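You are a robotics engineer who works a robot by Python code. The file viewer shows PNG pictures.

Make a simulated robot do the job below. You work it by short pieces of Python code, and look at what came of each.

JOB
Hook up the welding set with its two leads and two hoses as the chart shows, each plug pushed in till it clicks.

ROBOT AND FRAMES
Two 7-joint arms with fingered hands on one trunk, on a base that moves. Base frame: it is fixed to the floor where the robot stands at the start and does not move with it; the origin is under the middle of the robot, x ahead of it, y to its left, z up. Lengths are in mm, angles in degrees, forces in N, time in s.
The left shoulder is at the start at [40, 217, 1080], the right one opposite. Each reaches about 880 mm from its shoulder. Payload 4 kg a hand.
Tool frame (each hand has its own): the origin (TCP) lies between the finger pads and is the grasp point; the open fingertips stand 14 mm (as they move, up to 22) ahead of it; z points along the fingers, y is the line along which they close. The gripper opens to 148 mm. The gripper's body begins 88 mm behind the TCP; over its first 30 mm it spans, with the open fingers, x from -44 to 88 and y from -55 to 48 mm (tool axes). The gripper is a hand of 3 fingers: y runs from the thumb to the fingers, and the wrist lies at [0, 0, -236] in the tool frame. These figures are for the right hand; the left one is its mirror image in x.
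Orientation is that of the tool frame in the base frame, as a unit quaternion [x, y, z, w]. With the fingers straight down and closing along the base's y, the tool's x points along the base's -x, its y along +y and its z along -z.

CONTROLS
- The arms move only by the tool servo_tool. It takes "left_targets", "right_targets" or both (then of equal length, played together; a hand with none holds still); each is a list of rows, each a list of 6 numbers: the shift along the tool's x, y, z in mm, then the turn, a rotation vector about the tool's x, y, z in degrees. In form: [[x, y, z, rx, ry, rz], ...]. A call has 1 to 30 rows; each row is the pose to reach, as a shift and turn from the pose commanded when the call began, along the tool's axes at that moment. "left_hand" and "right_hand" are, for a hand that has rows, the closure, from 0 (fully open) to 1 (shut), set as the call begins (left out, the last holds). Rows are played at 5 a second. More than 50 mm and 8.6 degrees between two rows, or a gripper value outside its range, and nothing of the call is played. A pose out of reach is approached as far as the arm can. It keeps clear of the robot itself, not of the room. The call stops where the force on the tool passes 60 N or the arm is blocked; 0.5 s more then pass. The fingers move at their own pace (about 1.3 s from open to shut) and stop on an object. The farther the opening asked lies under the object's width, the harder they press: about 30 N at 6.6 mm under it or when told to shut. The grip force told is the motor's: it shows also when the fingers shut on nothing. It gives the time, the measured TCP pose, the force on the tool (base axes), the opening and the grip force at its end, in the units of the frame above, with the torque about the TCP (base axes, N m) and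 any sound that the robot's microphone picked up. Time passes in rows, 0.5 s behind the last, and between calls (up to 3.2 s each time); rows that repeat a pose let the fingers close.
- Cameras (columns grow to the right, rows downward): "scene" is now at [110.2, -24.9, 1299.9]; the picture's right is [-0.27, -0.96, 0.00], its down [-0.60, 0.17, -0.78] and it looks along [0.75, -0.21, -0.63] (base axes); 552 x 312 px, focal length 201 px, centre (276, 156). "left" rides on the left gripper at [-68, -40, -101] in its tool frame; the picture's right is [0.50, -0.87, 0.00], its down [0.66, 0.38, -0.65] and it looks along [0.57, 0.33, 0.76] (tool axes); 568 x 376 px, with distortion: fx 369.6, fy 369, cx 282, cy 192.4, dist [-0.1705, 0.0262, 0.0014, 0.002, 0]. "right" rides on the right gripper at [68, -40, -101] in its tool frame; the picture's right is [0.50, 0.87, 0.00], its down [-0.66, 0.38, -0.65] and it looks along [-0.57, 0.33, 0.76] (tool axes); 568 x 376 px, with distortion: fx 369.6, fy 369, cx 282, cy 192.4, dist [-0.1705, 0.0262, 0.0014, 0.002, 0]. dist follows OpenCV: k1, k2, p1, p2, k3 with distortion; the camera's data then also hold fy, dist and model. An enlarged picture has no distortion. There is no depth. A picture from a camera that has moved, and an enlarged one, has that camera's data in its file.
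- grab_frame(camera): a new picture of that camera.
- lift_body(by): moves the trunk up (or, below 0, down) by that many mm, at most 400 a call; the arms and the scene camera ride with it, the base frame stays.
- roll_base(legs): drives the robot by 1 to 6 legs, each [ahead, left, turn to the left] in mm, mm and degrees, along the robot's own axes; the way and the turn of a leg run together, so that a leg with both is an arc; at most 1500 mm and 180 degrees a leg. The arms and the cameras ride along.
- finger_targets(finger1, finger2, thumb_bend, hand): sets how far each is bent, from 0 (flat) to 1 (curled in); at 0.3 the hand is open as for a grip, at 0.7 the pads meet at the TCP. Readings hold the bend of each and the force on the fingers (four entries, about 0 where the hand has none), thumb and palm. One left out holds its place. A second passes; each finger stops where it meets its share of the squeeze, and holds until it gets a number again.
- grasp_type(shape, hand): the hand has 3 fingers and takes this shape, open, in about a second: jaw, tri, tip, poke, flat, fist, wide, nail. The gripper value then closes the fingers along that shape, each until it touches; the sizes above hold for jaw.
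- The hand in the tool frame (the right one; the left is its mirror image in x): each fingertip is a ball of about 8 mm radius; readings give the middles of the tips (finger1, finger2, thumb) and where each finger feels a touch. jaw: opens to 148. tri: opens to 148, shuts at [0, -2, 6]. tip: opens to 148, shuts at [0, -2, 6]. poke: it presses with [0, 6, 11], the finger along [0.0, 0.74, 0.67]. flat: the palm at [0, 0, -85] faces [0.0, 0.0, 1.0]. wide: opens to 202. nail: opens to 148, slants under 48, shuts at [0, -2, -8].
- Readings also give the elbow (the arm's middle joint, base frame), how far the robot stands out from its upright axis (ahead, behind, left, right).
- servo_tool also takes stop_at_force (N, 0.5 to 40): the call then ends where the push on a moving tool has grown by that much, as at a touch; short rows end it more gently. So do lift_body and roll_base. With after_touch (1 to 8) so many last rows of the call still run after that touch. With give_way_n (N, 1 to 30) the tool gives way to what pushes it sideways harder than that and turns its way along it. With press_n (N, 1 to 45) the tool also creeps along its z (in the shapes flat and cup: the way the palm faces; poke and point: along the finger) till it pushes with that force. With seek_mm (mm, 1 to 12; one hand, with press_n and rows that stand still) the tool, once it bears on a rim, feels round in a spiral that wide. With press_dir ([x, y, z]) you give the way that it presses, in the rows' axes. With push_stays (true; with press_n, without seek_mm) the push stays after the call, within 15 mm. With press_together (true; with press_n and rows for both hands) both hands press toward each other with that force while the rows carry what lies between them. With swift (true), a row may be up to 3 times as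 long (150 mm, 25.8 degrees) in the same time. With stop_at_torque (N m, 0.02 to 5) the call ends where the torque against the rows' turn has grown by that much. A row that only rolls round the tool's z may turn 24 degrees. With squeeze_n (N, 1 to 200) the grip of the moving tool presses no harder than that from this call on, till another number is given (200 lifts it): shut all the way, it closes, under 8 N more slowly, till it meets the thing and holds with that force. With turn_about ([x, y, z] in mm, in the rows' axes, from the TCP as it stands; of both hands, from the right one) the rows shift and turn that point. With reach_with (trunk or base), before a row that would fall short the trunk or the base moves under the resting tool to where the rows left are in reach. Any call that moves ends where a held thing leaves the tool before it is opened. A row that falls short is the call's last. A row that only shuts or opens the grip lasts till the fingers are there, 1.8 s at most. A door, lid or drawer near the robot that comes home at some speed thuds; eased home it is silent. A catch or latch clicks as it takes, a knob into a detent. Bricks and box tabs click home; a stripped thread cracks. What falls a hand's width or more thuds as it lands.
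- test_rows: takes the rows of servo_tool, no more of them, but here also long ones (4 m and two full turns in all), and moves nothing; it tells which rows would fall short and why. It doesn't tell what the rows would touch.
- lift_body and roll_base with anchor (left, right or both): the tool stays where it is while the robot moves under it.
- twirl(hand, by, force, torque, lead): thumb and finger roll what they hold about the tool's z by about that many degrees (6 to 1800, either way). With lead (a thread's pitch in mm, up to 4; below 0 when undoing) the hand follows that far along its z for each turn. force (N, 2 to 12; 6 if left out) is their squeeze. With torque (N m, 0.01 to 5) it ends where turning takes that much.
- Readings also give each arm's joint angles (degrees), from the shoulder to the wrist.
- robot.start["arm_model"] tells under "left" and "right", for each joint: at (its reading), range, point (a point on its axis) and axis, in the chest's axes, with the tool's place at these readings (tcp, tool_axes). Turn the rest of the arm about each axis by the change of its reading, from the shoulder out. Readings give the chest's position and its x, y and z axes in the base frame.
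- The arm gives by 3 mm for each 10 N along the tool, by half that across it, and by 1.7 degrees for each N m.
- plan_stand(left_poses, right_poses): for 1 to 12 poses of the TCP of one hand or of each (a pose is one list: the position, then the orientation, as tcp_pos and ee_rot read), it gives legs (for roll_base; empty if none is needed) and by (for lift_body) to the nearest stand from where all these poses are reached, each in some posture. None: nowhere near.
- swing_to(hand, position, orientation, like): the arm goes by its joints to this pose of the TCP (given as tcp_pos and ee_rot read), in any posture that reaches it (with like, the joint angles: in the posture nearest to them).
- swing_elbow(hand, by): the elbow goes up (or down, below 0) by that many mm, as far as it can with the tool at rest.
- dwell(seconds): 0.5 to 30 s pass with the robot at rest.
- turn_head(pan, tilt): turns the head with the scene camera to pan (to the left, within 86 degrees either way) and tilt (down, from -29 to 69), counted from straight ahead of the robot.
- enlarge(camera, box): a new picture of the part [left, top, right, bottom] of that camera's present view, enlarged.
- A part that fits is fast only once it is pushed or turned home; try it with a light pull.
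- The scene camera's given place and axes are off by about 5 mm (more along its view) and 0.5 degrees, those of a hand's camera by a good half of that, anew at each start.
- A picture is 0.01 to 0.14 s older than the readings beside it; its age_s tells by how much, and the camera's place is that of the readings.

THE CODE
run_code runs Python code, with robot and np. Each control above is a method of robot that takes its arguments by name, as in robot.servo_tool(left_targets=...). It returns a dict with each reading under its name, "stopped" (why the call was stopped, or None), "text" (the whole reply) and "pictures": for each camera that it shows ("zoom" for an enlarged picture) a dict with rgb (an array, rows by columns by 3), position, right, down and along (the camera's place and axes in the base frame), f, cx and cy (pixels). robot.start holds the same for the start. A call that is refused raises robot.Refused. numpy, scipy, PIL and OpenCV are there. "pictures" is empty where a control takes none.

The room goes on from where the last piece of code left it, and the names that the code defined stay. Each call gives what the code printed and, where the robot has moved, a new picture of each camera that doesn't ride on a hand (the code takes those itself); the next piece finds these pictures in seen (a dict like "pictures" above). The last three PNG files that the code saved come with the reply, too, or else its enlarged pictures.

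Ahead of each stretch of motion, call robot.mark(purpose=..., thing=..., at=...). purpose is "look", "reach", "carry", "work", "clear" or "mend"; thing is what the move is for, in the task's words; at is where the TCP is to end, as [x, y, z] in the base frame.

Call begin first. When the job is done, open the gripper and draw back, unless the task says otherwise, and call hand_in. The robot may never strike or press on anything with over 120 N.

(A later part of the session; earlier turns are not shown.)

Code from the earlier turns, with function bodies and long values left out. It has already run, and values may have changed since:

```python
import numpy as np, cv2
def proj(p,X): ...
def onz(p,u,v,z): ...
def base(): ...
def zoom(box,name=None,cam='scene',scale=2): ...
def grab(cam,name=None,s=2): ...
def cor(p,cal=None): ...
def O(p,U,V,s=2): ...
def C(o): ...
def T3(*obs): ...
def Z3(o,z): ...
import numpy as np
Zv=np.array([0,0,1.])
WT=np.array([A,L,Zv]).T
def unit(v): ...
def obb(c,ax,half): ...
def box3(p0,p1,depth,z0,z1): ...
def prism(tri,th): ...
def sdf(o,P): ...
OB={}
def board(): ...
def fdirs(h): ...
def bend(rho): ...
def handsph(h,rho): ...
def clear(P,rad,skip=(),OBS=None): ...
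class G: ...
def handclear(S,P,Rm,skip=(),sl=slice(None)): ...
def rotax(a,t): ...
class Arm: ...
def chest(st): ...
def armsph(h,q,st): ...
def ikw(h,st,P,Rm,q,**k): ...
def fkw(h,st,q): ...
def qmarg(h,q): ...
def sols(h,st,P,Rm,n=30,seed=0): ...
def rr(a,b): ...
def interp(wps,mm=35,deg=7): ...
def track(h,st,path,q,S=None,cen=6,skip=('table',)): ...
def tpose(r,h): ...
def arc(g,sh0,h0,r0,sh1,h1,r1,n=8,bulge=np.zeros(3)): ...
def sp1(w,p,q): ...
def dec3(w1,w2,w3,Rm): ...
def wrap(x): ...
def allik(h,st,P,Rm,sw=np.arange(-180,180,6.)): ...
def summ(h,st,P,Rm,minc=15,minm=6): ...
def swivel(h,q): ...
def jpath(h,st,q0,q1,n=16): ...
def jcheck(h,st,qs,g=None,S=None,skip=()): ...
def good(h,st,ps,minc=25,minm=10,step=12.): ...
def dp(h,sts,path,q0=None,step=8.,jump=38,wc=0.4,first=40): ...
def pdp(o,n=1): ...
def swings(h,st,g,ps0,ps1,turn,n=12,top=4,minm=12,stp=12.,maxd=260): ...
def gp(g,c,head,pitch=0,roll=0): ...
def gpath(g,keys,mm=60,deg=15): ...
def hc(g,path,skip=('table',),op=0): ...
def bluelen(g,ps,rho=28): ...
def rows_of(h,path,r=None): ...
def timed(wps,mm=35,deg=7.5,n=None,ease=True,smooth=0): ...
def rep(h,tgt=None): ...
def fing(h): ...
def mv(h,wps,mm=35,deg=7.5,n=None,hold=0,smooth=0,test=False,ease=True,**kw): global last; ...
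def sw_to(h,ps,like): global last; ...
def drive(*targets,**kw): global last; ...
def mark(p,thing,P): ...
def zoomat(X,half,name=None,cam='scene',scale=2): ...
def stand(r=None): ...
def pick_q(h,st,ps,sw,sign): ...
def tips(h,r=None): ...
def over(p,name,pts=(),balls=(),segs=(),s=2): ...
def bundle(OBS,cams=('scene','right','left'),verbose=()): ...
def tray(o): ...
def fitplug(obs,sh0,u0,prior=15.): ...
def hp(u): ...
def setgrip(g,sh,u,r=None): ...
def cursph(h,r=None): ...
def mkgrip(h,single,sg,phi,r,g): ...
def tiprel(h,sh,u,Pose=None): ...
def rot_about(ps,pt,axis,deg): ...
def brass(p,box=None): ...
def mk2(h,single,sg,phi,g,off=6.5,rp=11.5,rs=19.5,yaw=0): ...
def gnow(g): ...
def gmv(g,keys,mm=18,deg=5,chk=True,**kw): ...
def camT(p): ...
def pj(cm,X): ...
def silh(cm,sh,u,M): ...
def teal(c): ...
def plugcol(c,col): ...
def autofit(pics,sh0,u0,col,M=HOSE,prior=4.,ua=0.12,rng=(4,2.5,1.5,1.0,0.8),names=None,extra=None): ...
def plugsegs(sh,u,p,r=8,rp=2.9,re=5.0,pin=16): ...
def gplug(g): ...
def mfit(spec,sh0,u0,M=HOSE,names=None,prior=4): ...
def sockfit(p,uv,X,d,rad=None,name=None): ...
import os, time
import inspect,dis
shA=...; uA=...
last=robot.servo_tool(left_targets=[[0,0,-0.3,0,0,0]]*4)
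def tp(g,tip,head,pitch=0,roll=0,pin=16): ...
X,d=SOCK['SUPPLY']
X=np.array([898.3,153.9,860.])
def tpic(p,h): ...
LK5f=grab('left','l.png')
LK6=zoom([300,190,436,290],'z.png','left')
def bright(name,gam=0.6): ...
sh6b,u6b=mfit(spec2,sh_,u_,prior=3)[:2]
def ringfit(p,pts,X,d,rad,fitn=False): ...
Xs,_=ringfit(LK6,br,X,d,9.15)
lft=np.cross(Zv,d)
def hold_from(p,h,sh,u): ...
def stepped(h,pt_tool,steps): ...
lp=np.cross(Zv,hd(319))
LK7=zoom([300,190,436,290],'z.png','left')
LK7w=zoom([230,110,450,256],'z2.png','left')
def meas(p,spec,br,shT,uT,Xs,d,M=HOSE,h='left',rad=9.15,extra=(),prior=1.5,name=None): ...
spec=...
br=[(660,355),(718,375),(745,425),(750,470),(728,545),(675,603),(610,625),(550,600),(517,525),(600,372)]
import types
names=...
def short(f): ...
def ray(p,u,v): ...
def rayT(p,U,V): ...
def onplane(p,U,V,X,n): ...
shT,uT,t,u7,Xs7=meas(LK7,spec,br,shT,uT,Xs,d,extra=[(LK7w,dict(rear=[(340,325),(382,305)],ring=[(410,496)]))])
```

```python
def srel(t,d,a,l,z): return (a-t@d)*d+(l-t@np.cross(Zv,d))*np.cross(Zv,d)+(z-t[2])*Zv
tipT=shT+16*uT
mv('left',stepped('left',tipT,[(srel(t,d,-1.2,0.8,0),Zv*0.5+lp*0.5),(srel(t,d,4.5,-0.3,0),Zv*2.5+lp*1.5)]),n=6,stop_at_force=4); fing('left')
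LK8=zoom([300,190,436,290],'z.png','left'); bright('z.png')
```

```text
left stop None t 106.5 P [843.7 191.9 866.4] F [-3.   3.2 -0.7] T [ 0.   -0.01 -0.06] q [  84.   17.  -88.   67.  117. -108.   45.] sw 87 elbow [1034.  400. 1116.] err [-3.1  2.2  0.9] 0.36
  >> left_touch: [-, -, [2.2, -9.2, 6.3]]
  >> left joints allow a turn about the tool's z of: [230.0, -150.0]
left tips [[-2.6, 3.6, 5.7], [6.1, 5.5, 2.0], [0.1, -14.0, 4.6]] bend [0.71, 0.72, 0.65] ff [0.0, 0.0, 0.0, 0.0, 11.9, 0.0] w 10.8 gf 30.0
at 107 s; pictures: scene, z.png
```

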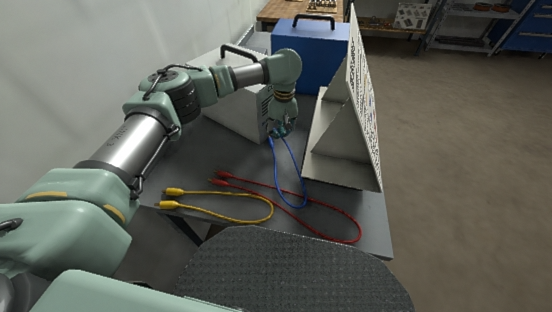

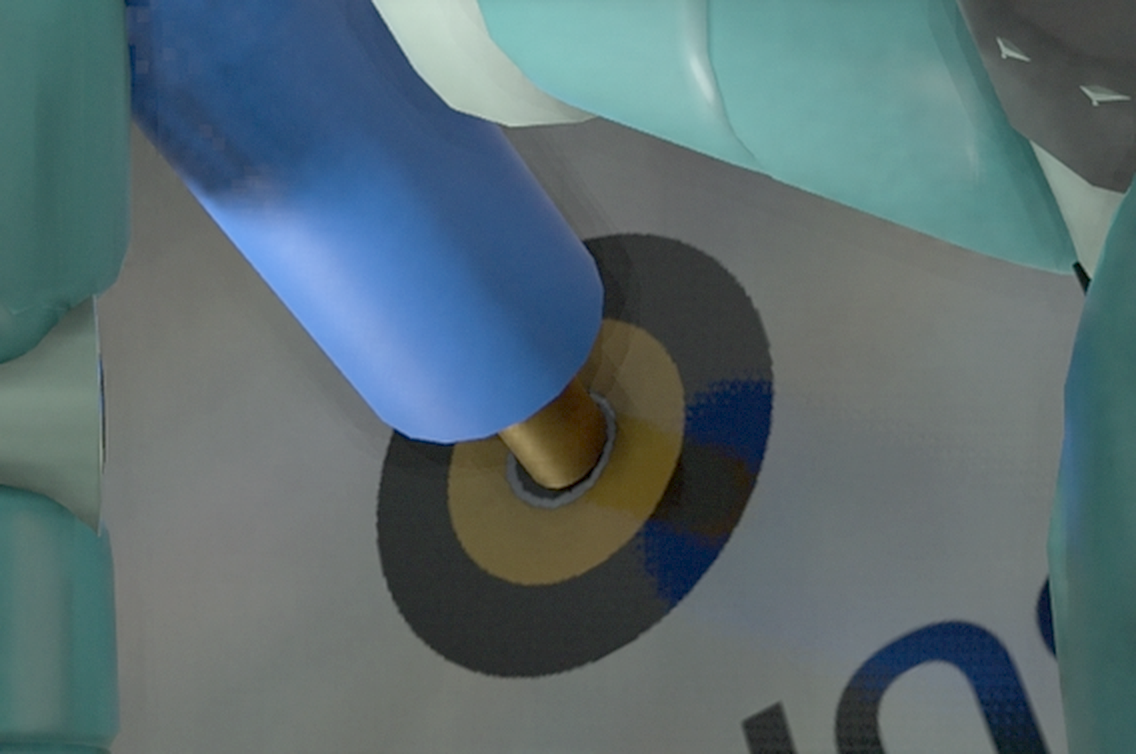

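```python
spec=dict(sh=[(408,438),(447,443),(490,436),(582,370),(601,325),(602,285)],side=[(190,190),(280,296),(375,410),(508,138),(590,258)],pin=[(499,434),(530,472),(580,382),(600,410)])
br=[(610,320),(655,338),(680,380),(685,425),(665,505),(610,562),(535,586),(480,565),(448,490),(455,445)]
shT,uT,t,u8,Xs8=meas(LK8,spec,br,shT,uT,Xs7,d,prior=0.7)
print(tpic(LK8,'left')[0]-tpic(LK7,'left')[0], Xs8-Xs7)
```

```text
fit res [0.1, 0.0, 0.0, 0.1, 0.0, 0.1, 0.0, 0.1, 0.1, 0.1, 0.2, 0.0, 0.0, 0.1, 0.1] sd [0.45 0.46 0.54 0.02 0.11]
sh [887.4 161.  860.8] (322.2, 0.8) moved [ 0.2  0.  -0. ]
ring [898.  152.3 861.1] (336.3, 0.0) rms 0.13
tip rel socket axial 2.3 left -0.2 up -0.1; yaw off -14.1 pitch 0.8
[[-54.4  -7.5   1. ]
 [-45.9  -9.9   4.9]
 [-50.9   9.9   2.3]]
[ 3.829 -5.199  1.981] [-0.578 -0.593 -0.127]
at 107 s; pictures: none, as the robot has not moved
```

```python
piv=shT+13.5*uT
mv('left',stepped('left',piv,[(d*0.5,Zv*5),(d*2,Zv*10+lp*.5),(d*5.5,Zv*14.5+lp*.8)]),n=8,stop_at_force=10); fing('left')
LK9=zoom([300,190,436,290],'z.png','left'); bright('z.png')
```

```text
left stop None t 108.7 P [842.7 173.3 867. ] F [-3.5  3.2 -1. ] T [-0.    0.01  0.01] q [  85.   14.  -88.   59.  118. -107.   54.] sw 88 elbow [1015.  400. 1123.] err [ 1.4 -1.7 -0.3] 0.43
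  >> left_touch: [-, -, [2.8, -8.8, 6.6]]
  >> left joints allow a turn about the tool's z of: [230.0, -140.0]
left tips [[-2.6, 3.6, 5.7], [5.8, 5.3, 1.1], [0.1, -14.0, 4.6]] bend [0.71, 0.72, 0.65] ff [0.1, 0.1, 0.0, 0.0, 12.5, 0.0] w 10.8 gf 29.9
at 109 s; pictures: scene, z.png
```

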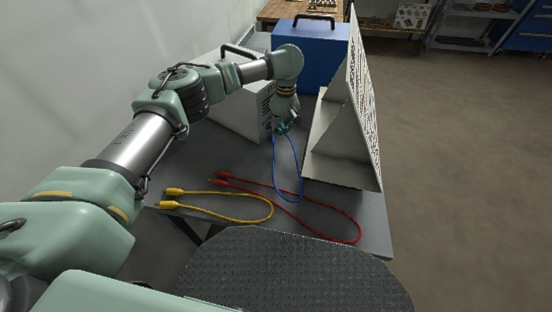

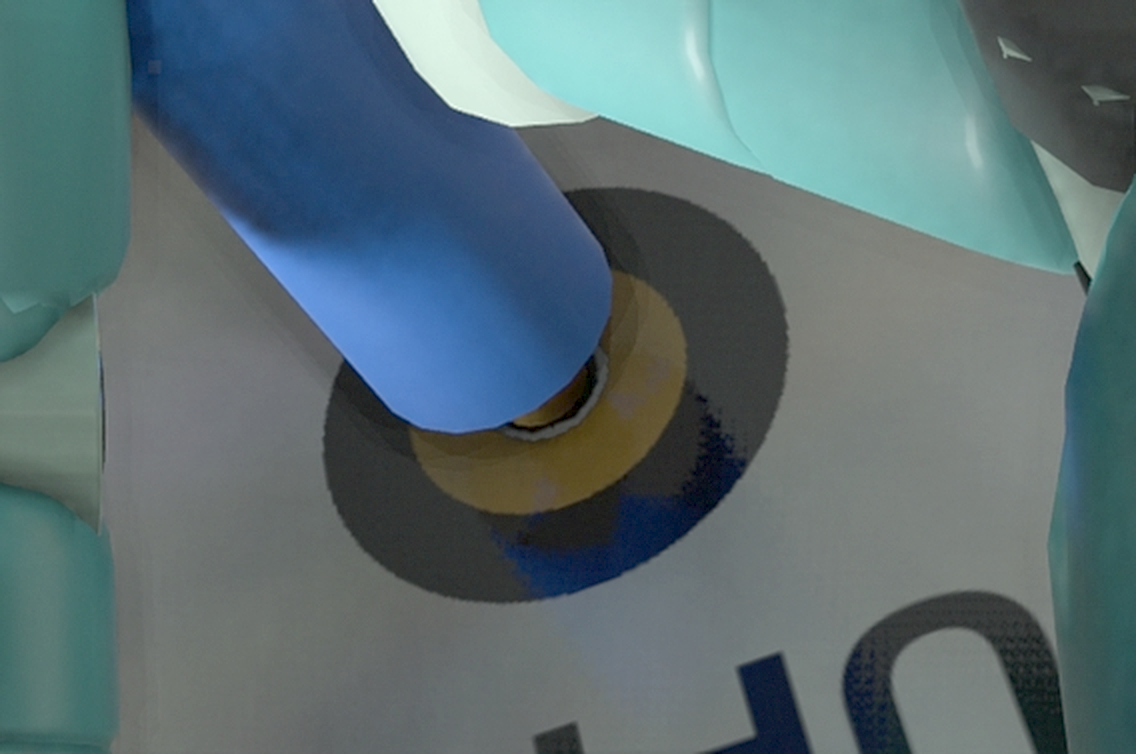

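```python
mv('left',stepped('left',piv,[(d*10,Zv*0.3)]),n=6,ease=False,stop_at_force=18); fing('left')
LK10=zoom([300,190,436,290],'z.png','left'); bright('z.png'); LK10w=zoom([230,110,450,256],'z2.png','left'); bright('z2.png')
```

```text
left stop None t 110.5 P [846.4 171.9 866.5] F [-11.6   6.9  -1.4] T [0.03 0.06 0.01] q [  85.   14.  -88.   58.  118. -107.   53.] sw 87 elbow [1017.  398. 1118.] err [-5.4  2.9 -0.5] 0.39
  >> left_touch: [-, -, [1.4, -8.8, 6.4]]
  >> left joints allow a turn about the tool's z of: [230.0, -130.0]
left tips [[-2.6, 3.6, 5.7], [4.7, 5.8, 1.0], [0.1, -14.0, 4.6]] bend [0.71, 0.72, 0.65] ff [0.0, 0.0, 0.0, 0.0, 14.3, 0.0] w 10.8 gf 30.1
at 111 s; pictures: scene, z.png, z2.png
```

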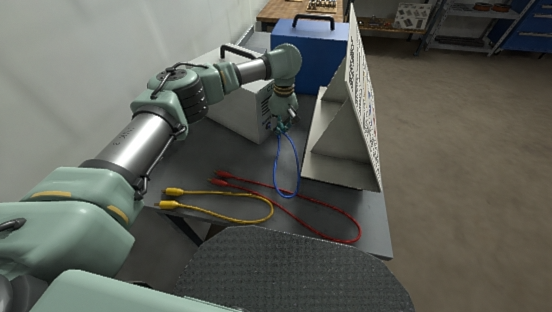

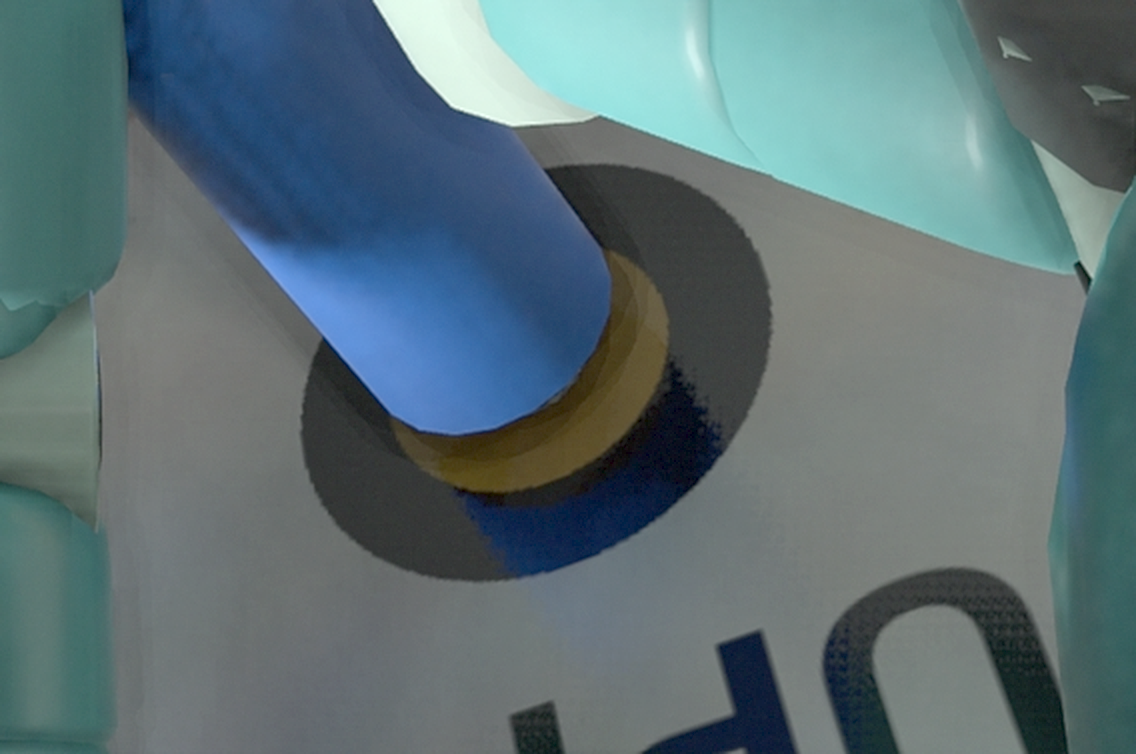

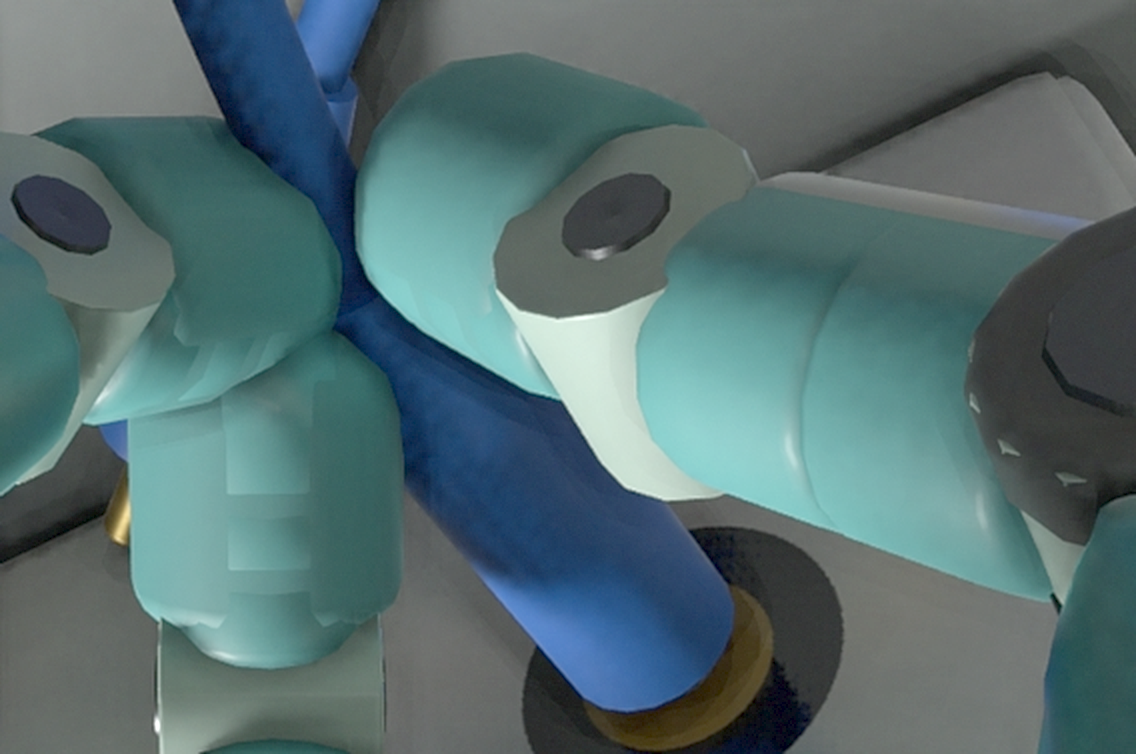

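```python
mv('left',stepped('left',piv,[(d*7,Zv*0)]),n=5,ease=False,stop_at_force=16); fing('left')
LK11=zoom([300,190,436,290],'z.png','left'); bright('z.png')
print(last['text'][-400:])
```

```text
left stop None t 111.9 P [850.1 169.8 867.1] F [-14.3   9.9  -0.1] T [0.04 0.07 0.06] q [  85.   14.  -88.   58.  118. -107.   52.] sw 87 elbow [1018.  399. 1122.] err [-2.6  0.7  0.6] 0.19
  >> left_touch: [-, -, [0.8, -10.1, 6.0]]
  >> left joints allow a turn about the tool's z of: [230.0, -130.0]
  >> heard: snap
left tips [[-2.6, 3.6, 5.7], [4.7, 5.8, 1.0], [0.1, -14.0, 4.6]] bend [0.71, 0.72, 0.65] ff [0.0, 0.0, 0.0, 0.1, 15.3, 0.0] w 10.8 gf 29.8
ght_elbow: [538.6, 526.6, 1452.9]
left joints allow a turn about the tool's z of: [230.0, -130.0]
trunk travel left (down, up): [-323.0, 182.0]
robot x, y, heading: [965.7, 514.1, -109.1]
stands out: [683.0, 276.0, 344.0, 488.0]
chest position: [955.9, 510.2, 1152.2]
chest axes: [[-0.326, -0.9453, -0.007], [0.9453, -0.3261, 0.0022], [-0.0044, -0.0059, 1.0]]
head pan, tilt: [12.0, 49.9]
heard: snap
at 112 s; pictures: scene, z.png
```

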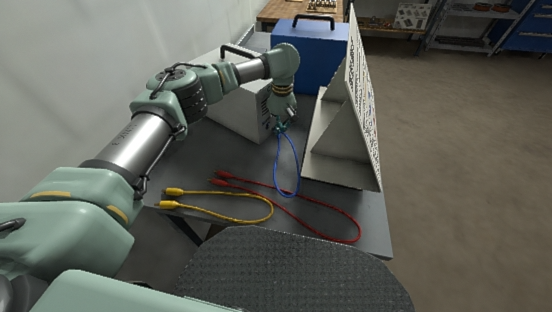

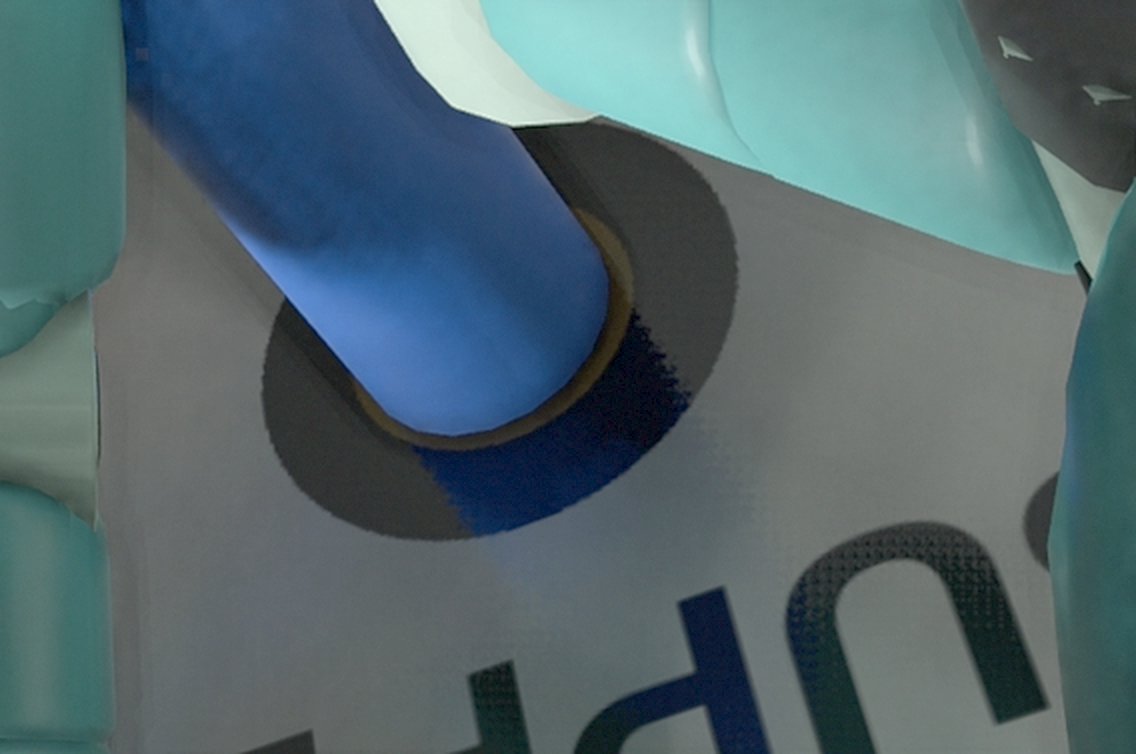

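```python
mv('left',stepped('left',piv,[(-d*10+lft*1.0,Zv*0)]),n=4,hold=2); fing('left')
F=WT.T@np.array(last['left_mean force']); print('axial',F@d)
LK12=zoom([300,190,436,290],'z.png','left'); bright('z.png'); grab('left','l.png'); SK12=zoomat([830,260,830],70,'s.png')
```

```text
left stop None t 113.1 P [849.7 171.4 867.5] F [-3.7  2.5 -1.6] T [-0.    0.03 -0.01] q [  85.   14.  -88.   59.  118. -107.   53.] sw 87 elbow [1019.  401. 1119.] err [ 8.3 -3.4  0.4] 0.53
  >> left_mean force: [-2.87, 3.56, -0.64]
  >> left_touch: [-, -, [1.5, -9.5, 5.4]]
  >> right_mean force: [0.13, -0.29, 0.12]
  >> left joints allow a turn about the tool's z of: [230.0, -140.0]
left tips [[-2.6, 3.6, 5.7], [4.7, 5.8, 1.0], [0.1, -14.0, 4.6]] bend [0.71, 0.72, 0.65] ff [0.0, 0.0, 0.1, 0.0, 12.6, 0.0] w 10.7 gf 30.1
axial -4.522059921264997
at 113 s; pictures: scene, z.png, l.png, s.png
```

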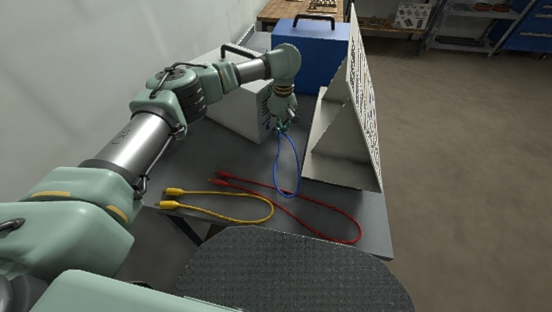

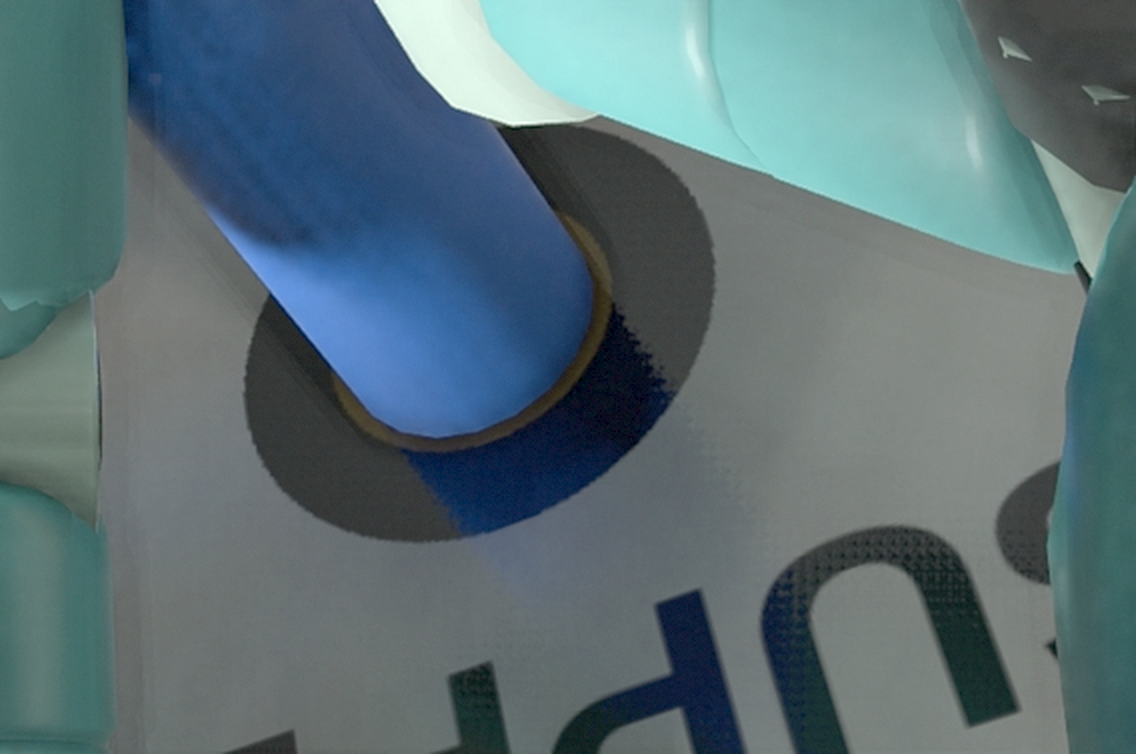

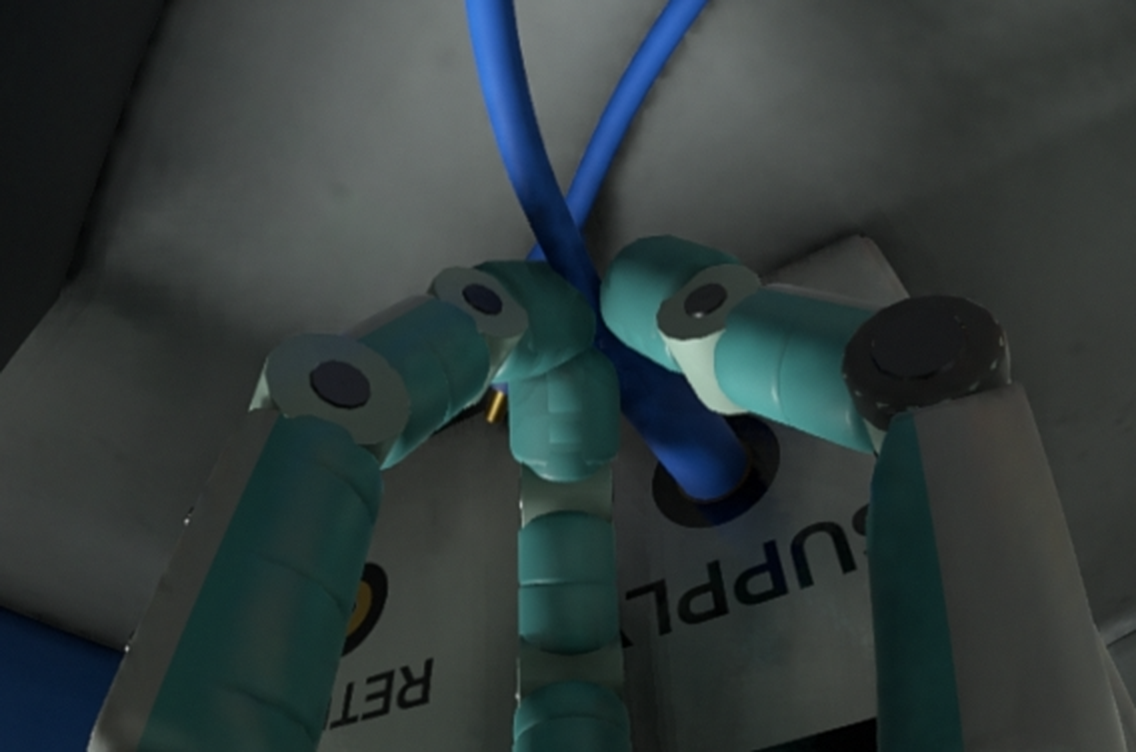

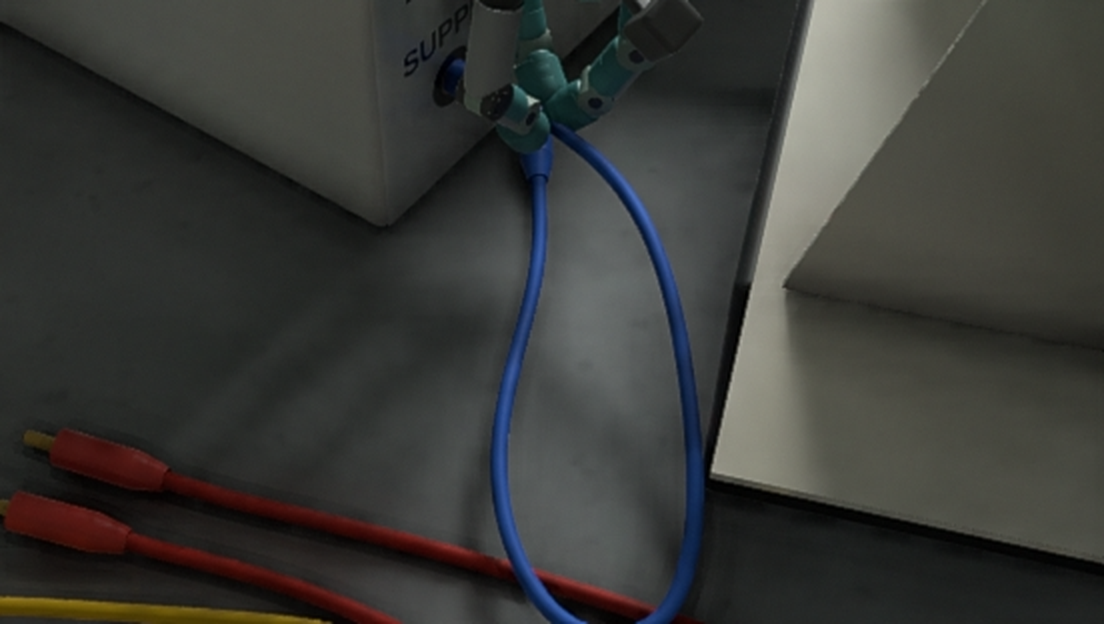

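```python
mv('left',stepped('left',piv,[(-d*6.5+lft*0.7,Zv*0)]),n=3,hold=2); fing('left')
F=WT.T@np.array(last['left_mean force']); print('axial',F@d)
LK12=zoom([300,190,436,290],'z.png','left'); bright('z.png')
```

```text
left stop None t 114.2 P [849.5 172.  867.5] F [ 3.7 -2.3 -0.6] T [-0.04 -0.04 -0.05] q [  85.   14.  -88.   60.  118. -107.   54.] sw 88 elbow [1021.  399. 1121.] err [ 5.4 -2.6  0. ] 0.36
  >> left_mean force: [3.05, -2.45, -0.31]
  >> left_touch: [-, -, [1.8, -8.7, 5.7]]
  >> right_mean force: [-0.16, 0.13, 0.22]
  >> left joints allow a turn about the tool's z of: [230.0, -140.0]
left tips [[-2.6, 3.6, 5.7], [4.7, 5.8, 1.0], [0.1, -14.0, 4.6]] bend [0.71, 0.72, 0.65] ff [0.0, 0.1, 0.0, 0.0, 9.2, 0.0] w 10.7 gf 30.0
axial 3.9035255802080417
at 114 s; pictures: scene, z.png
```

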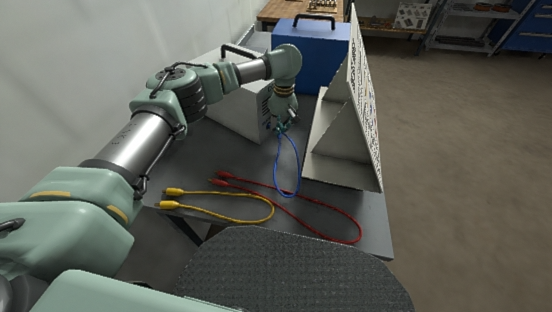

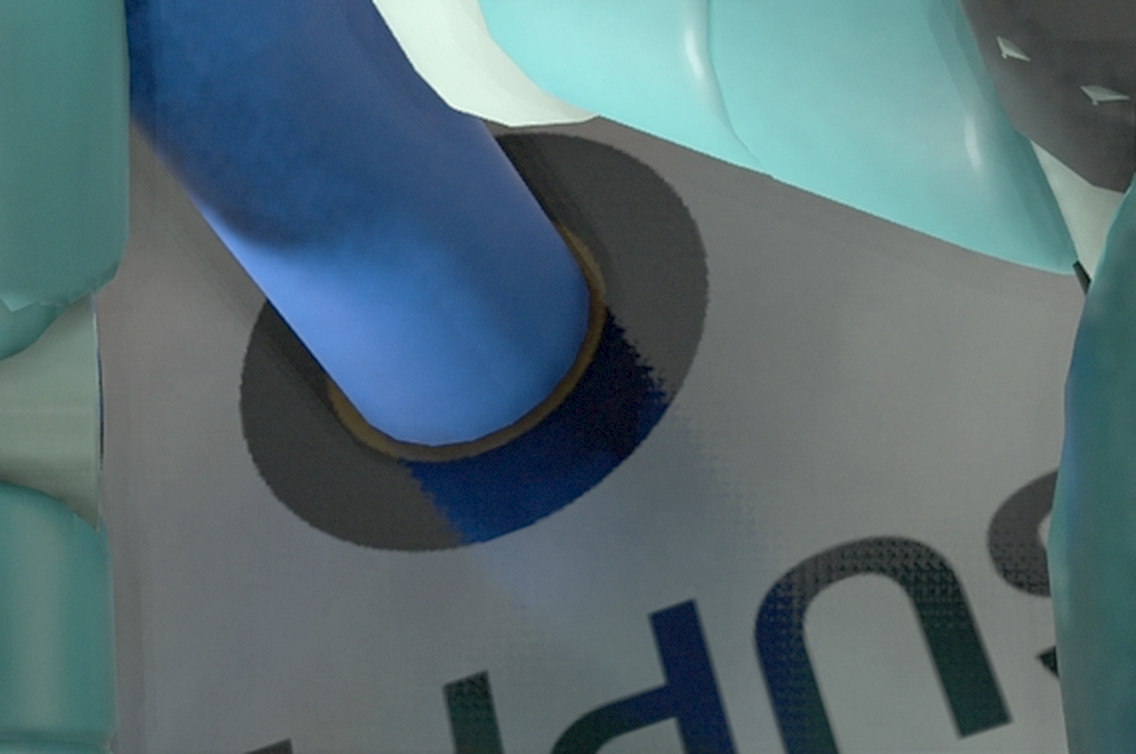

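```python
SF=grab('scene','s.png')
SR=zoom([140,130,390,260],'z.png','scene'); bright('z.png',.75)
LFULL=grab('left')
bp=[(566,302),(583,333),(604,362),(619,392),(623,415),(614,431),(600,434),(583,423),(571,400),(566,370),(562,340),(552,315),(543,298)]
B0=np.array([Z3(O(SF,*q),z) for q,z in zip(bp,[809,808,808,810,813,814,814,813,811,808,807,808,809])]); print(B0.round(0), np.linalg.norm(np.diff(B0,axis=0),axis=1).sum())
print('B tip',Z3(O(LFULL,493,421),809),'B rear',Z3(O(SK12,539,176),809))
```

```text
[[832. 220. 809.]
 [791. 281. 808.]
 [750. 331. 808.]
 [721. 380. 810.]
 [712. 418. 813.]
 [722. 445. 814.]
 [741. 453. 814.]
 [766. 442. 813.]
 [789. 409. 811.]
 [806. 358. 808.]
 [823. 302. 807.]
 [850. 254. 808.]
 [874. 219. 809.]] 560.8238196007034
B tip [873.6  94.  809. ] B rear [855.7 160.7 809. ]
at 114 s; pictures: s.png, z.png
```

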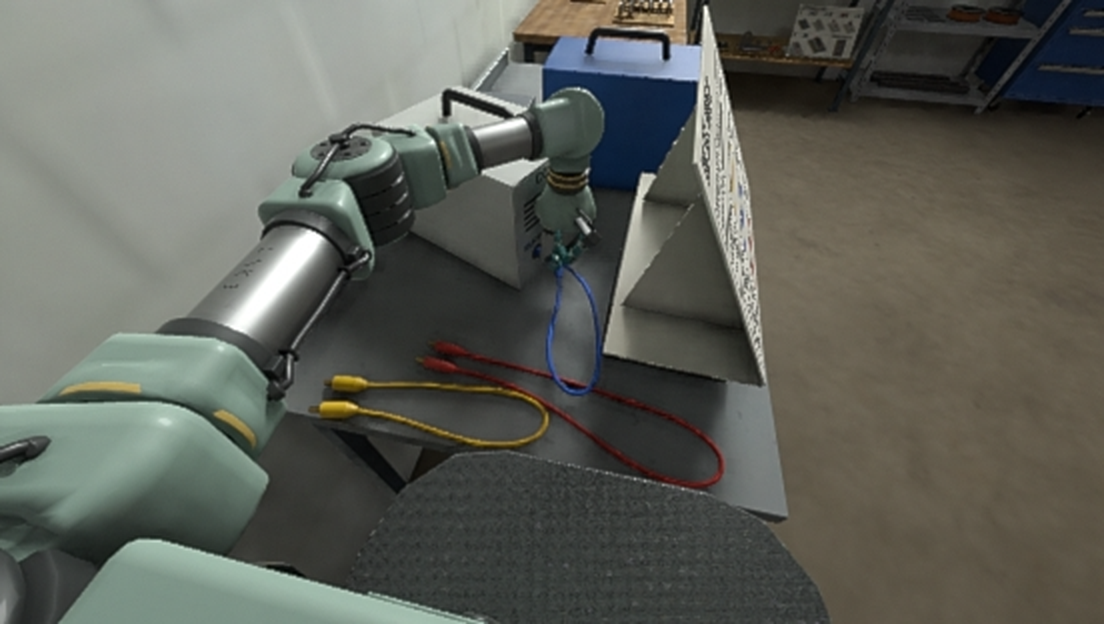

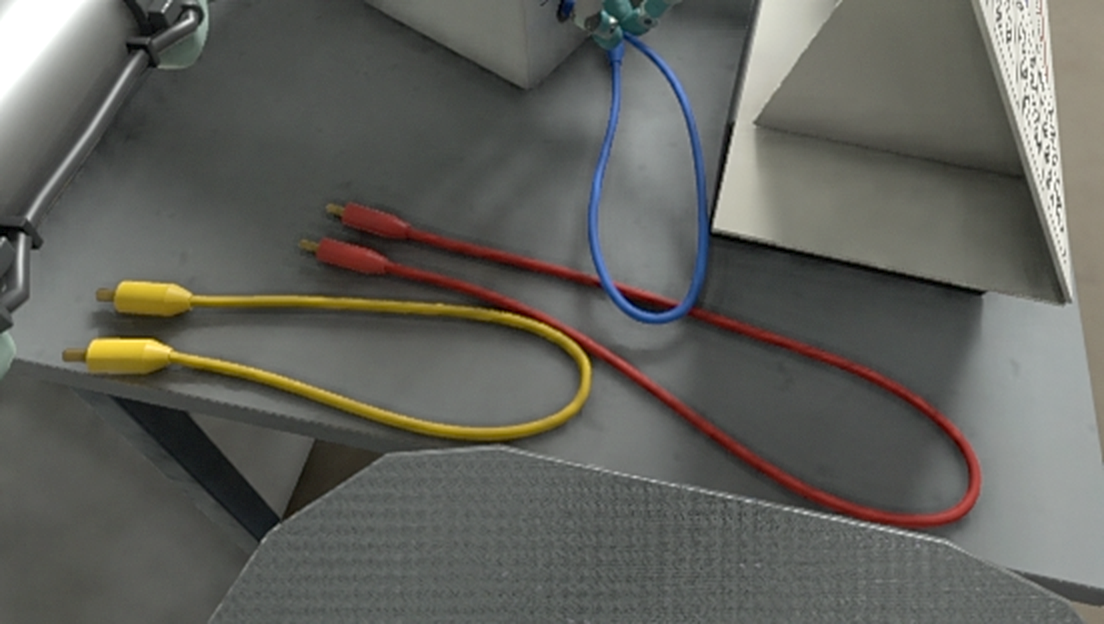

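```python
open('rod.py','w').write('''
import numpy as np
from scipy.spatial.transform import Rotation as R
from scipy.interpolate import splprep,splev
def _sk(v):
    K=np.zeros(v.shape[:-1]+(3,3)); K[...,0,1]=-v[...,2];K[...,0,2]=v[...,1];K[...,1,0]=v[...,2];K[...,1,2]=-v[...,0];K[...,2,0]=-v[...,1];K[...,2,1]=v[...,0]; return K
def _jinv(r):
    t=np.linalg.norm(r,axis=-1)[...,None,None]+1e-9; K=_sk(r); return np.eye(3)+.5*K+(1/t**2-(1+np.cos(t))/(2*t*np.sin(t)+1e-18))*(t>1e-3)*K@K
def sdfg(o,P):
    if o[0]=='b':
        l=(P-o[1])@o[2].T; q=np.abs(l)-o[3]; m=np.maximum(q,0); n=np.linalg.norm(m,axis=1); d=n+np.minimum(q.max(1),0)
        g=np.where((n>1e-9)[:,None],m/(n[:,None]+1e-12),np.eye(3)[q.argmax(1)])*np.sign(l); return d,g@o[2]
    d=sdf(o,P); g=np.stack([sdf(o,P+e*.05)-d for e in np.eye(3)],1); return d,g/(np.linalg.norm(g,axis=1)[:,None]+1e-9)
class Rod:
    "segment 0 = plug 0 (x axis from its tip into the cable), last segment = plug 1 (x axis toward its tip)"
    def __init__(s,pts,h0,h1,ds=16,EI=1e4,w=6e-4,wp=0.12,rc=3.8,rp=8,lp=64,sm=30,mu=0.7):
        pts=np.array(pts,float); z=pts[0,2]; tck,_=splprep(pts[:,:2].T,s=sm,w=np.r_[5,np.ones(len(pts)-2),5]); D=np.array(splev(np.linspace(0,1,800),tck)).T; S=np.r_[0,np.cumsum(np.linalg.norm(np.diff(D,axis=0),axis=1))]
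        n=int(round(S[-1]/ds)); t=np.linspace(0,S[-1],n+1); N=np.c_[np.interp(t,S,D[:,0]),np.interp(t,S,D[:,1])]; e=np.diff(N,axis=0)
        hs=np.r_[np.radians(h0+180),np.arctan2(e[:,1],e[:,0]),np.radians(h1)]; s.len=np.r_[lp,np.linalg.norm(e,axis=1),lp]; s.Lc=S[-1]
        s.R=R.from_euler('z',hs[:,None]).as_matrix(); s.p0=np.r_[N[0],z]-s.R[0,:,0]*lp; s.R0=np.swapaxes(s.R[:-1],1,2)@s.R[1:]; s.k=EI/(S[-1]/n); s.mu=mu; s.n=n+2; s.lp=lp
        sp=[(0,x,r,wt) for x,r,wt in [(2,3,0),(12,3,0),(lp-44,rp,wp*.35),(lp-31,rp,wp*.35),(lp-18,rp,wp*.3),(lp-4,5,0)]]
        for i in range(1,n+1): sp+=[(i,s.len[i]*f,rc,w*s.len[i]/3) for f in (1/6,.5,5/6)]
        sp+=[(n+1,lp-x,r,wt) for _,x,r,wt in sp[:6][::-1]]
        sp=np.array(sp); s.si=sp[:,0].astype(int); s.sx=sp[:,1]; s.sr=sp[:,2]; s.sw=sp[:,3]; s.arc=np.r_[0,np.cumsum(s.len)][s.si]+s.sx
        s.far=np.triu(np.abs(s.arc[:,None]-s.arc[None])>40)&(s.si[:,None]!=s.si[None]); s.hold={}; s.N={}; s.skip={}; s.kc=1.0; s.other=[]
    def nodes(s,p0=None,Rs=None):
        p0=s.p0 if p0 is None else p0; Rs=s.R if Rs is None else Rs; return p0+np.vstack([np.zeros(3),np.cumsum(Rs[:,:,0]*s.len[:,None],0)])
    def pts(s): return s.nodes()[s.si]+s.R[s.si,:,0]*s.sx[:,None]
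    def Jp(s,X,seg,Nd):
        J=np.zeros((len(X),3,3+3*s.n)); J[:,:,:3]=np.eye(3); K=-_sk(X[:,None]-Nd[None,:-1])*(np.arange(s.n)[None]<=np.array(seg)[:,None])[:,:,None,None]
        J[:,:,3:]=K.transpose(0,2,1,3).reshape(len(X),3,-1); return J
    def ev(s,p0,Rs,X0,jac=True):
        Nd=s.nodes(p0,Rs); X=Nd[s.si]+Rs[s.si,:,0]*s.sx[:,None]; m=3+3*s.n
        r=R.from_matrix(np.swapaxes(s.R0,1,2)@np.swapaxes(Rs[:-1],1,2)@Rs[1:]).as_rotvec(); E=.5*s.k*(r**2).sum()+s.sw@X[:,2]
        F=np.zeros((len(X),3)); F[:,2]=s.sw; Hs=np.zeros((len(X),3,3)); N={}
        for nm,o in s.ob.items():
            d,g=sdfg(o,X); pen=s.sr-d
            for sg in s.skip.get(nm,()): pen[s.si==sg%s.n]=-1
            for i in np.where(pen>0)[0]: E+=.5*s.kc*pen[i]**2; F[i]-=s.kc*pen[i]*g[i]; Hs[i]+=s.kc*np.outer(g[i],g[i]); N[nm,i]=(s.kc*pen[i],g[i])
        for Y,ry in s.other:
            D=X[:,None]-Y[None]; dd=np.linalg.norm(D,axis=2); pen=s.sr[:,None]+ry[None]-dd
            for i,j in zip(*np.where(pen>0)): g=D[i,j]/dd[i,j]; E+=.5*s.kc*pen[i,j]**2; F[i]-=s.kc*pen[i,j]*g; Hs[i]+=s.kc*np.outer(g,g)
        for (nm,i),(f,g) in s.N.items():
            T=np.eye(3)-np.outer(g,g); v=T@(X[i]-X0[i]); q=np.sqrt(v@v+.01); E+=s.mu*f*q; F[i]+=s.mu*f*v/q; Hs[i]+=s.mu*f/q*T
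        v=X-X0; E+=.5*2e-6*(v**2).sum(); F+=2e-6*v; Hs+=2e-6*np.eye(3)
        D=X[:,None]-X[None]; dd=np.sqrt((D**2).sum(2)); pen=(s.sr[:,None]+s.sr[None]-dd)*s.far; prs=list(zip(*np.where(pen>0))); E+=.5*s.kc*sum(pen[p]**2 for p in prs)
        hs=[]
        for nm,(sg,x,P,Rt,kr) in s.hold.items():
            sg%=s.n; y=Nd[sg]+Rs[sg,:,0]*x; e=y-P; w=R.from_matrix(Rs[sg]@Rt.T).as_rotvec() if kr else np.zeros(3); E+=.5*5*e@e+.5*kr*w@w; hs.append((nm,sg,y,e,w,kr))
        if not jac: return E
        J=s.Jp(X,s.si,Nd); g=np.einsum('pi,pim->m',F,J); H=J.reshape(-1,m).T@(Hs@J).reshape(-1,m)
        for i,j in prs: v=D[i,j]/dd[i,j]@(J[i]-J[j]); g-=s.kc*pen[i,j]*v; H+=s.kc*np.outer(v,v)
        B=_jinv(r)@np.swapaxes(Rs[1:],1,2)
        for i in range(1,s.n): k=slice(3+3*i,6+3*i); g[k]+=s.k*B[i-1].T@r[i-1]; H[k,k]+=s.k*B[i-1].T@B[i-1]
        s.out={}
        for nm,sg,y,e,w,kr in hs:
            Jy=s.Jp(y[None],[sg],Nd)[0]; g+=5*e@Jy; H+=5*Jy.T@Jy; Jw=np.zeros((3,m)); Jw[:,3:6+3*sg]=np.tile(np.eye(3),sg+1); g+=kr*w@Jw; H+=kr*Jw.T@Jw; s.out[nm]=(5*e,kr*w)
        s.Nn=N; s.self=len(prs); s.Mj=s.k*np.einsum('nij,nj->ni',Rs[1:],r); return E,g,H
    def step(s,ob,it=25):
        s.ob=ob; X0=s.pts(); lam=1.
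        for k in range(it):
            E,g,H=s.ev(s.p0,s.R,X0); ok=False
            for _ in range(8):
                d=-np.linalg.solve(H+lam*np.diag(np.r_[[1e-5]*3,np.ones(3*s.n)]),g); w=np.cumsum(d[3:].reshape(-1,3),0)
                mx=np.abs(d[:3]+np.cumsum(np.cross(w,s.R[:,:,0]*s.len[:,None]),0)).max()
                for al_ in (1,.4,.15):
                    f=al_*min(1,4/(mx+1e-9)); Rs=R.from_rotvec(w*f).as_matrix()@s.R; p0=s.p0+d[:3]*f; E2=s.ev(p0,Rs,X0,False)
                    if E2<E: ok=True; break
                if ok: break
                lam*=6
            if not ok: break
            s.p0,s.R=p0,Rs; lam=max(lam/3,.3)
            if E-E2<2e-4 and k>3: break
        s.ev(s.p0,s.R,X0); s.N={k:(min(v[0],3),v[1]) for k,v in s.Nn.items()}
    def plug(s,e):
        Nd=s.nodes(); return (Nd[1],-s.R[0,:,0]) if e==0 else (Nd[-2],s.R[-1,:,0])
    def frame(s,e): return s.R[0]@np.diag([-1,-1,1.]) if e==0 else s.R[-1].copy()
    def grip(s,name,e,J,F=None,kr=3000):
        "hold plug e at its cable junction J with the plug frame F (x = pin)"
        F=s.frame(e) if F is None else F; s.hold[name]=(0,s.lp,np.array(J,float),F@np.diag([-1,-1,1.]),kr) if e==0 else (-1,0,np.array(J,float),F,kr)
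    def carry(s,name,e,keys,ob,mm=6,deg=4,kr=3000,log=None):
        for J1,F1 in keys:
            J0=s.plug(e)[0].copy(); F0=s.frame(e)
            if name in s.hold: h=s.hold[name]; J0=h[2]; F0=h[3]@np.diag([-1,-1,1.]) if e==0 else h[3]
            rv=R.from_matrix(F1@F0.T).as_rotvec(); n=int(max(np.linalg.norm(J1-J0)/mm,np.degrees(np.linalg.norm(rv))/deg))+1; mx=0;fx=0
            for t in np.arange(1,n+1)/n:
                s.grip(name,e,J0+(J1-J0)*t,R.from_rotvec(rv*t).as_matrix()@F0,kr); s.step(ob); mx=max(mx,np.linalg.norm(s.out[name][1])); fx=max(fx,np.linalg.norm(s.out[name][0]))
            s.step(ob,60); f,mo=s.out[name]
            if log is not None: log.append(s.pts().copy()); print('J',np.round(J1),'dir',hp(F1[:,0]),'F',f.round(1),'M(roll,pitch,yaw)',(F1.T@mo).round(0),'max',round(mx),round(fx,1),'contacts',sorted({k[0] for k in s.Nn}),'self',s.self)
def FR(head,pitch=0,roll=0): return R.from_euler('ZYX',[head,-pitch,roll],degrees=True).as_matrix()
def KEY(a,l,z,head,pitch=0,roll=0): return np.array([a,l,z],float),FR(head,pitch,roll)
def plot(curves,name,c=(750,100),span=900,extra=()):
    from PIL import Image,ImageDraw
    W=700; im=Image.new('RGB',(2*W,W),'white'); dr=ImageDraw.Draw(im); k=W/span
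    top=lambda P:(W/2-(P[1]-c[1])*k,W/2-(P[0]-c[0])*k); side=lambda P:(W*1.5+(P[0]-c[0])*k,W*.75-(P[2]-802)*k)
    for nm,o in OB.items():
        if nm=='wall': continue
        if o[0]=='b':
            V=[o[1]+(np.array(sg)*o[3])@o[2] for sg in np.array(np.meshgrid([-1,1],[-1,1],[-1,1])).reshape(3,-1).T]; ed=[(i,j) for i in range(8) for j in range(i) if bin(i^j).count('1')==1]
        else: V=o[1]; ed=[(0,1),(1,2),(2,0)]
        for i,j in ed:
            a,b=top(V[i]),top(V[j]); dr.line([(min(a[0],W),a[1]),(min(b[0],W),b[1])],fill=(170,170,170)); a,b=side(V[i]),side(V[j]); dr.line([(max(a[0],W),a[1]),(max(b[0],W),b[1])],fill=(190,190,190))
    cols=['blue','red','green','orange','purple','black','cyan','magenta','brown','gray']
    for i,P in enumerate(curves):
        for f in (top,side):
            dr.line([f(p) for p in P],fill=cols[i%10],width=2); dr.line([f(p) for p in P[-6:]],fill=cols[i%10],width=6); dr.line([f(p) for p in P[:6]],fill=cols[i%10],width=6); dr.text(f(P[-1]),str(i),fill='black')
    for P,r in extra:
        for f in (top,side): x,y=f(P); dr.ellipse([x-r*k,y-r*k,x+r*k,y+r*k],outline=(0,150,120))
    im.save(name)
''')
exec(open('rod.py').read())
import copy
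OBR={k:v for k,v in OB.items() if k not in('wall','splash','invhandle')}; OBR['table']=box3((495,-880),(495,510),760,770,802)
rest=np.vstack([[834.5,216.4,810],B0[1:-1],[865.3,230.6,810]]); rest[0]=shA-uA*48; rest[:,2]=810
blue=Rod(rest[:-2].tolist()+[[848,259,810],rest[-1].tolist()],300.7,310); print(blue.Lc,blue.n)
t0=time.time(); lg=[blue.pts()]
blue.step(OBR,60); blue.skip={'cooler':[0]}
JA=X+np.array([0,0,0])-d*48
blue.carry('A',0,[KEY(838,198,826,318),KEY(838,197,858,319),KEY(846,188,860,322),KEY(843,178,860,336),KEY(*JA,336.3)],OBR,log=lg,mm=3,deg=2); print(time.time()-t0,blue.plug(1))
plot(lg,'p.png',c=(780,250),span=600)
over(SR,'z.png',segs=[list(blue.pts())])
```

```text
551.2008877347638 36
J [838. 198. 826.] dir (318.0, 0.0) F [ 0.1  0.9 -0.4] M(roll,pitch,yaw) [  1. -17. -68.] max 70 1.2 contacts ['cooler', 'table', 'torch'] self 0
J [838. 197. 858.] dir (319.0, 0.0) F [ 0.3  0.7 -0.7] M(roll,pitch,yaw) [  6. -45. -71.] max 85 1.7 contacts ['cooler', 'table', 'torch'] self 0
J [846. 188. 860.] dir (322.0, 0.0) F [ 0.3  0.9 -0.6] M(roll,pitch,yaw) [  3. -36. -80.] max 89 1.8 contacts ['cooler', 'table', 'torch'] self 0
J [843. 178. 860.] dir (336.0, 0.0) F [ 0.1  2.  -0.7] M(roll,pitch,yaw) [   4.  -37. -134.] max 141 2.3 contacts ['cooler', 'table', 'torch'] self 0
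J [854. 173. 860.] dir (336.3, 0.0) F [ 0.2  1.6 -0.6] M(roll,pitch,yaw) [   5.  -31. -123.] max 139 2.5 contacts ['cooler', 'table', 'torch'] self 0
10.231464385986328 (array([873.61 , 219.132, 812.476]), array([ 0.432, -0.9  , -0.058]))
at 114 s; pictures: p.png, z.png
```

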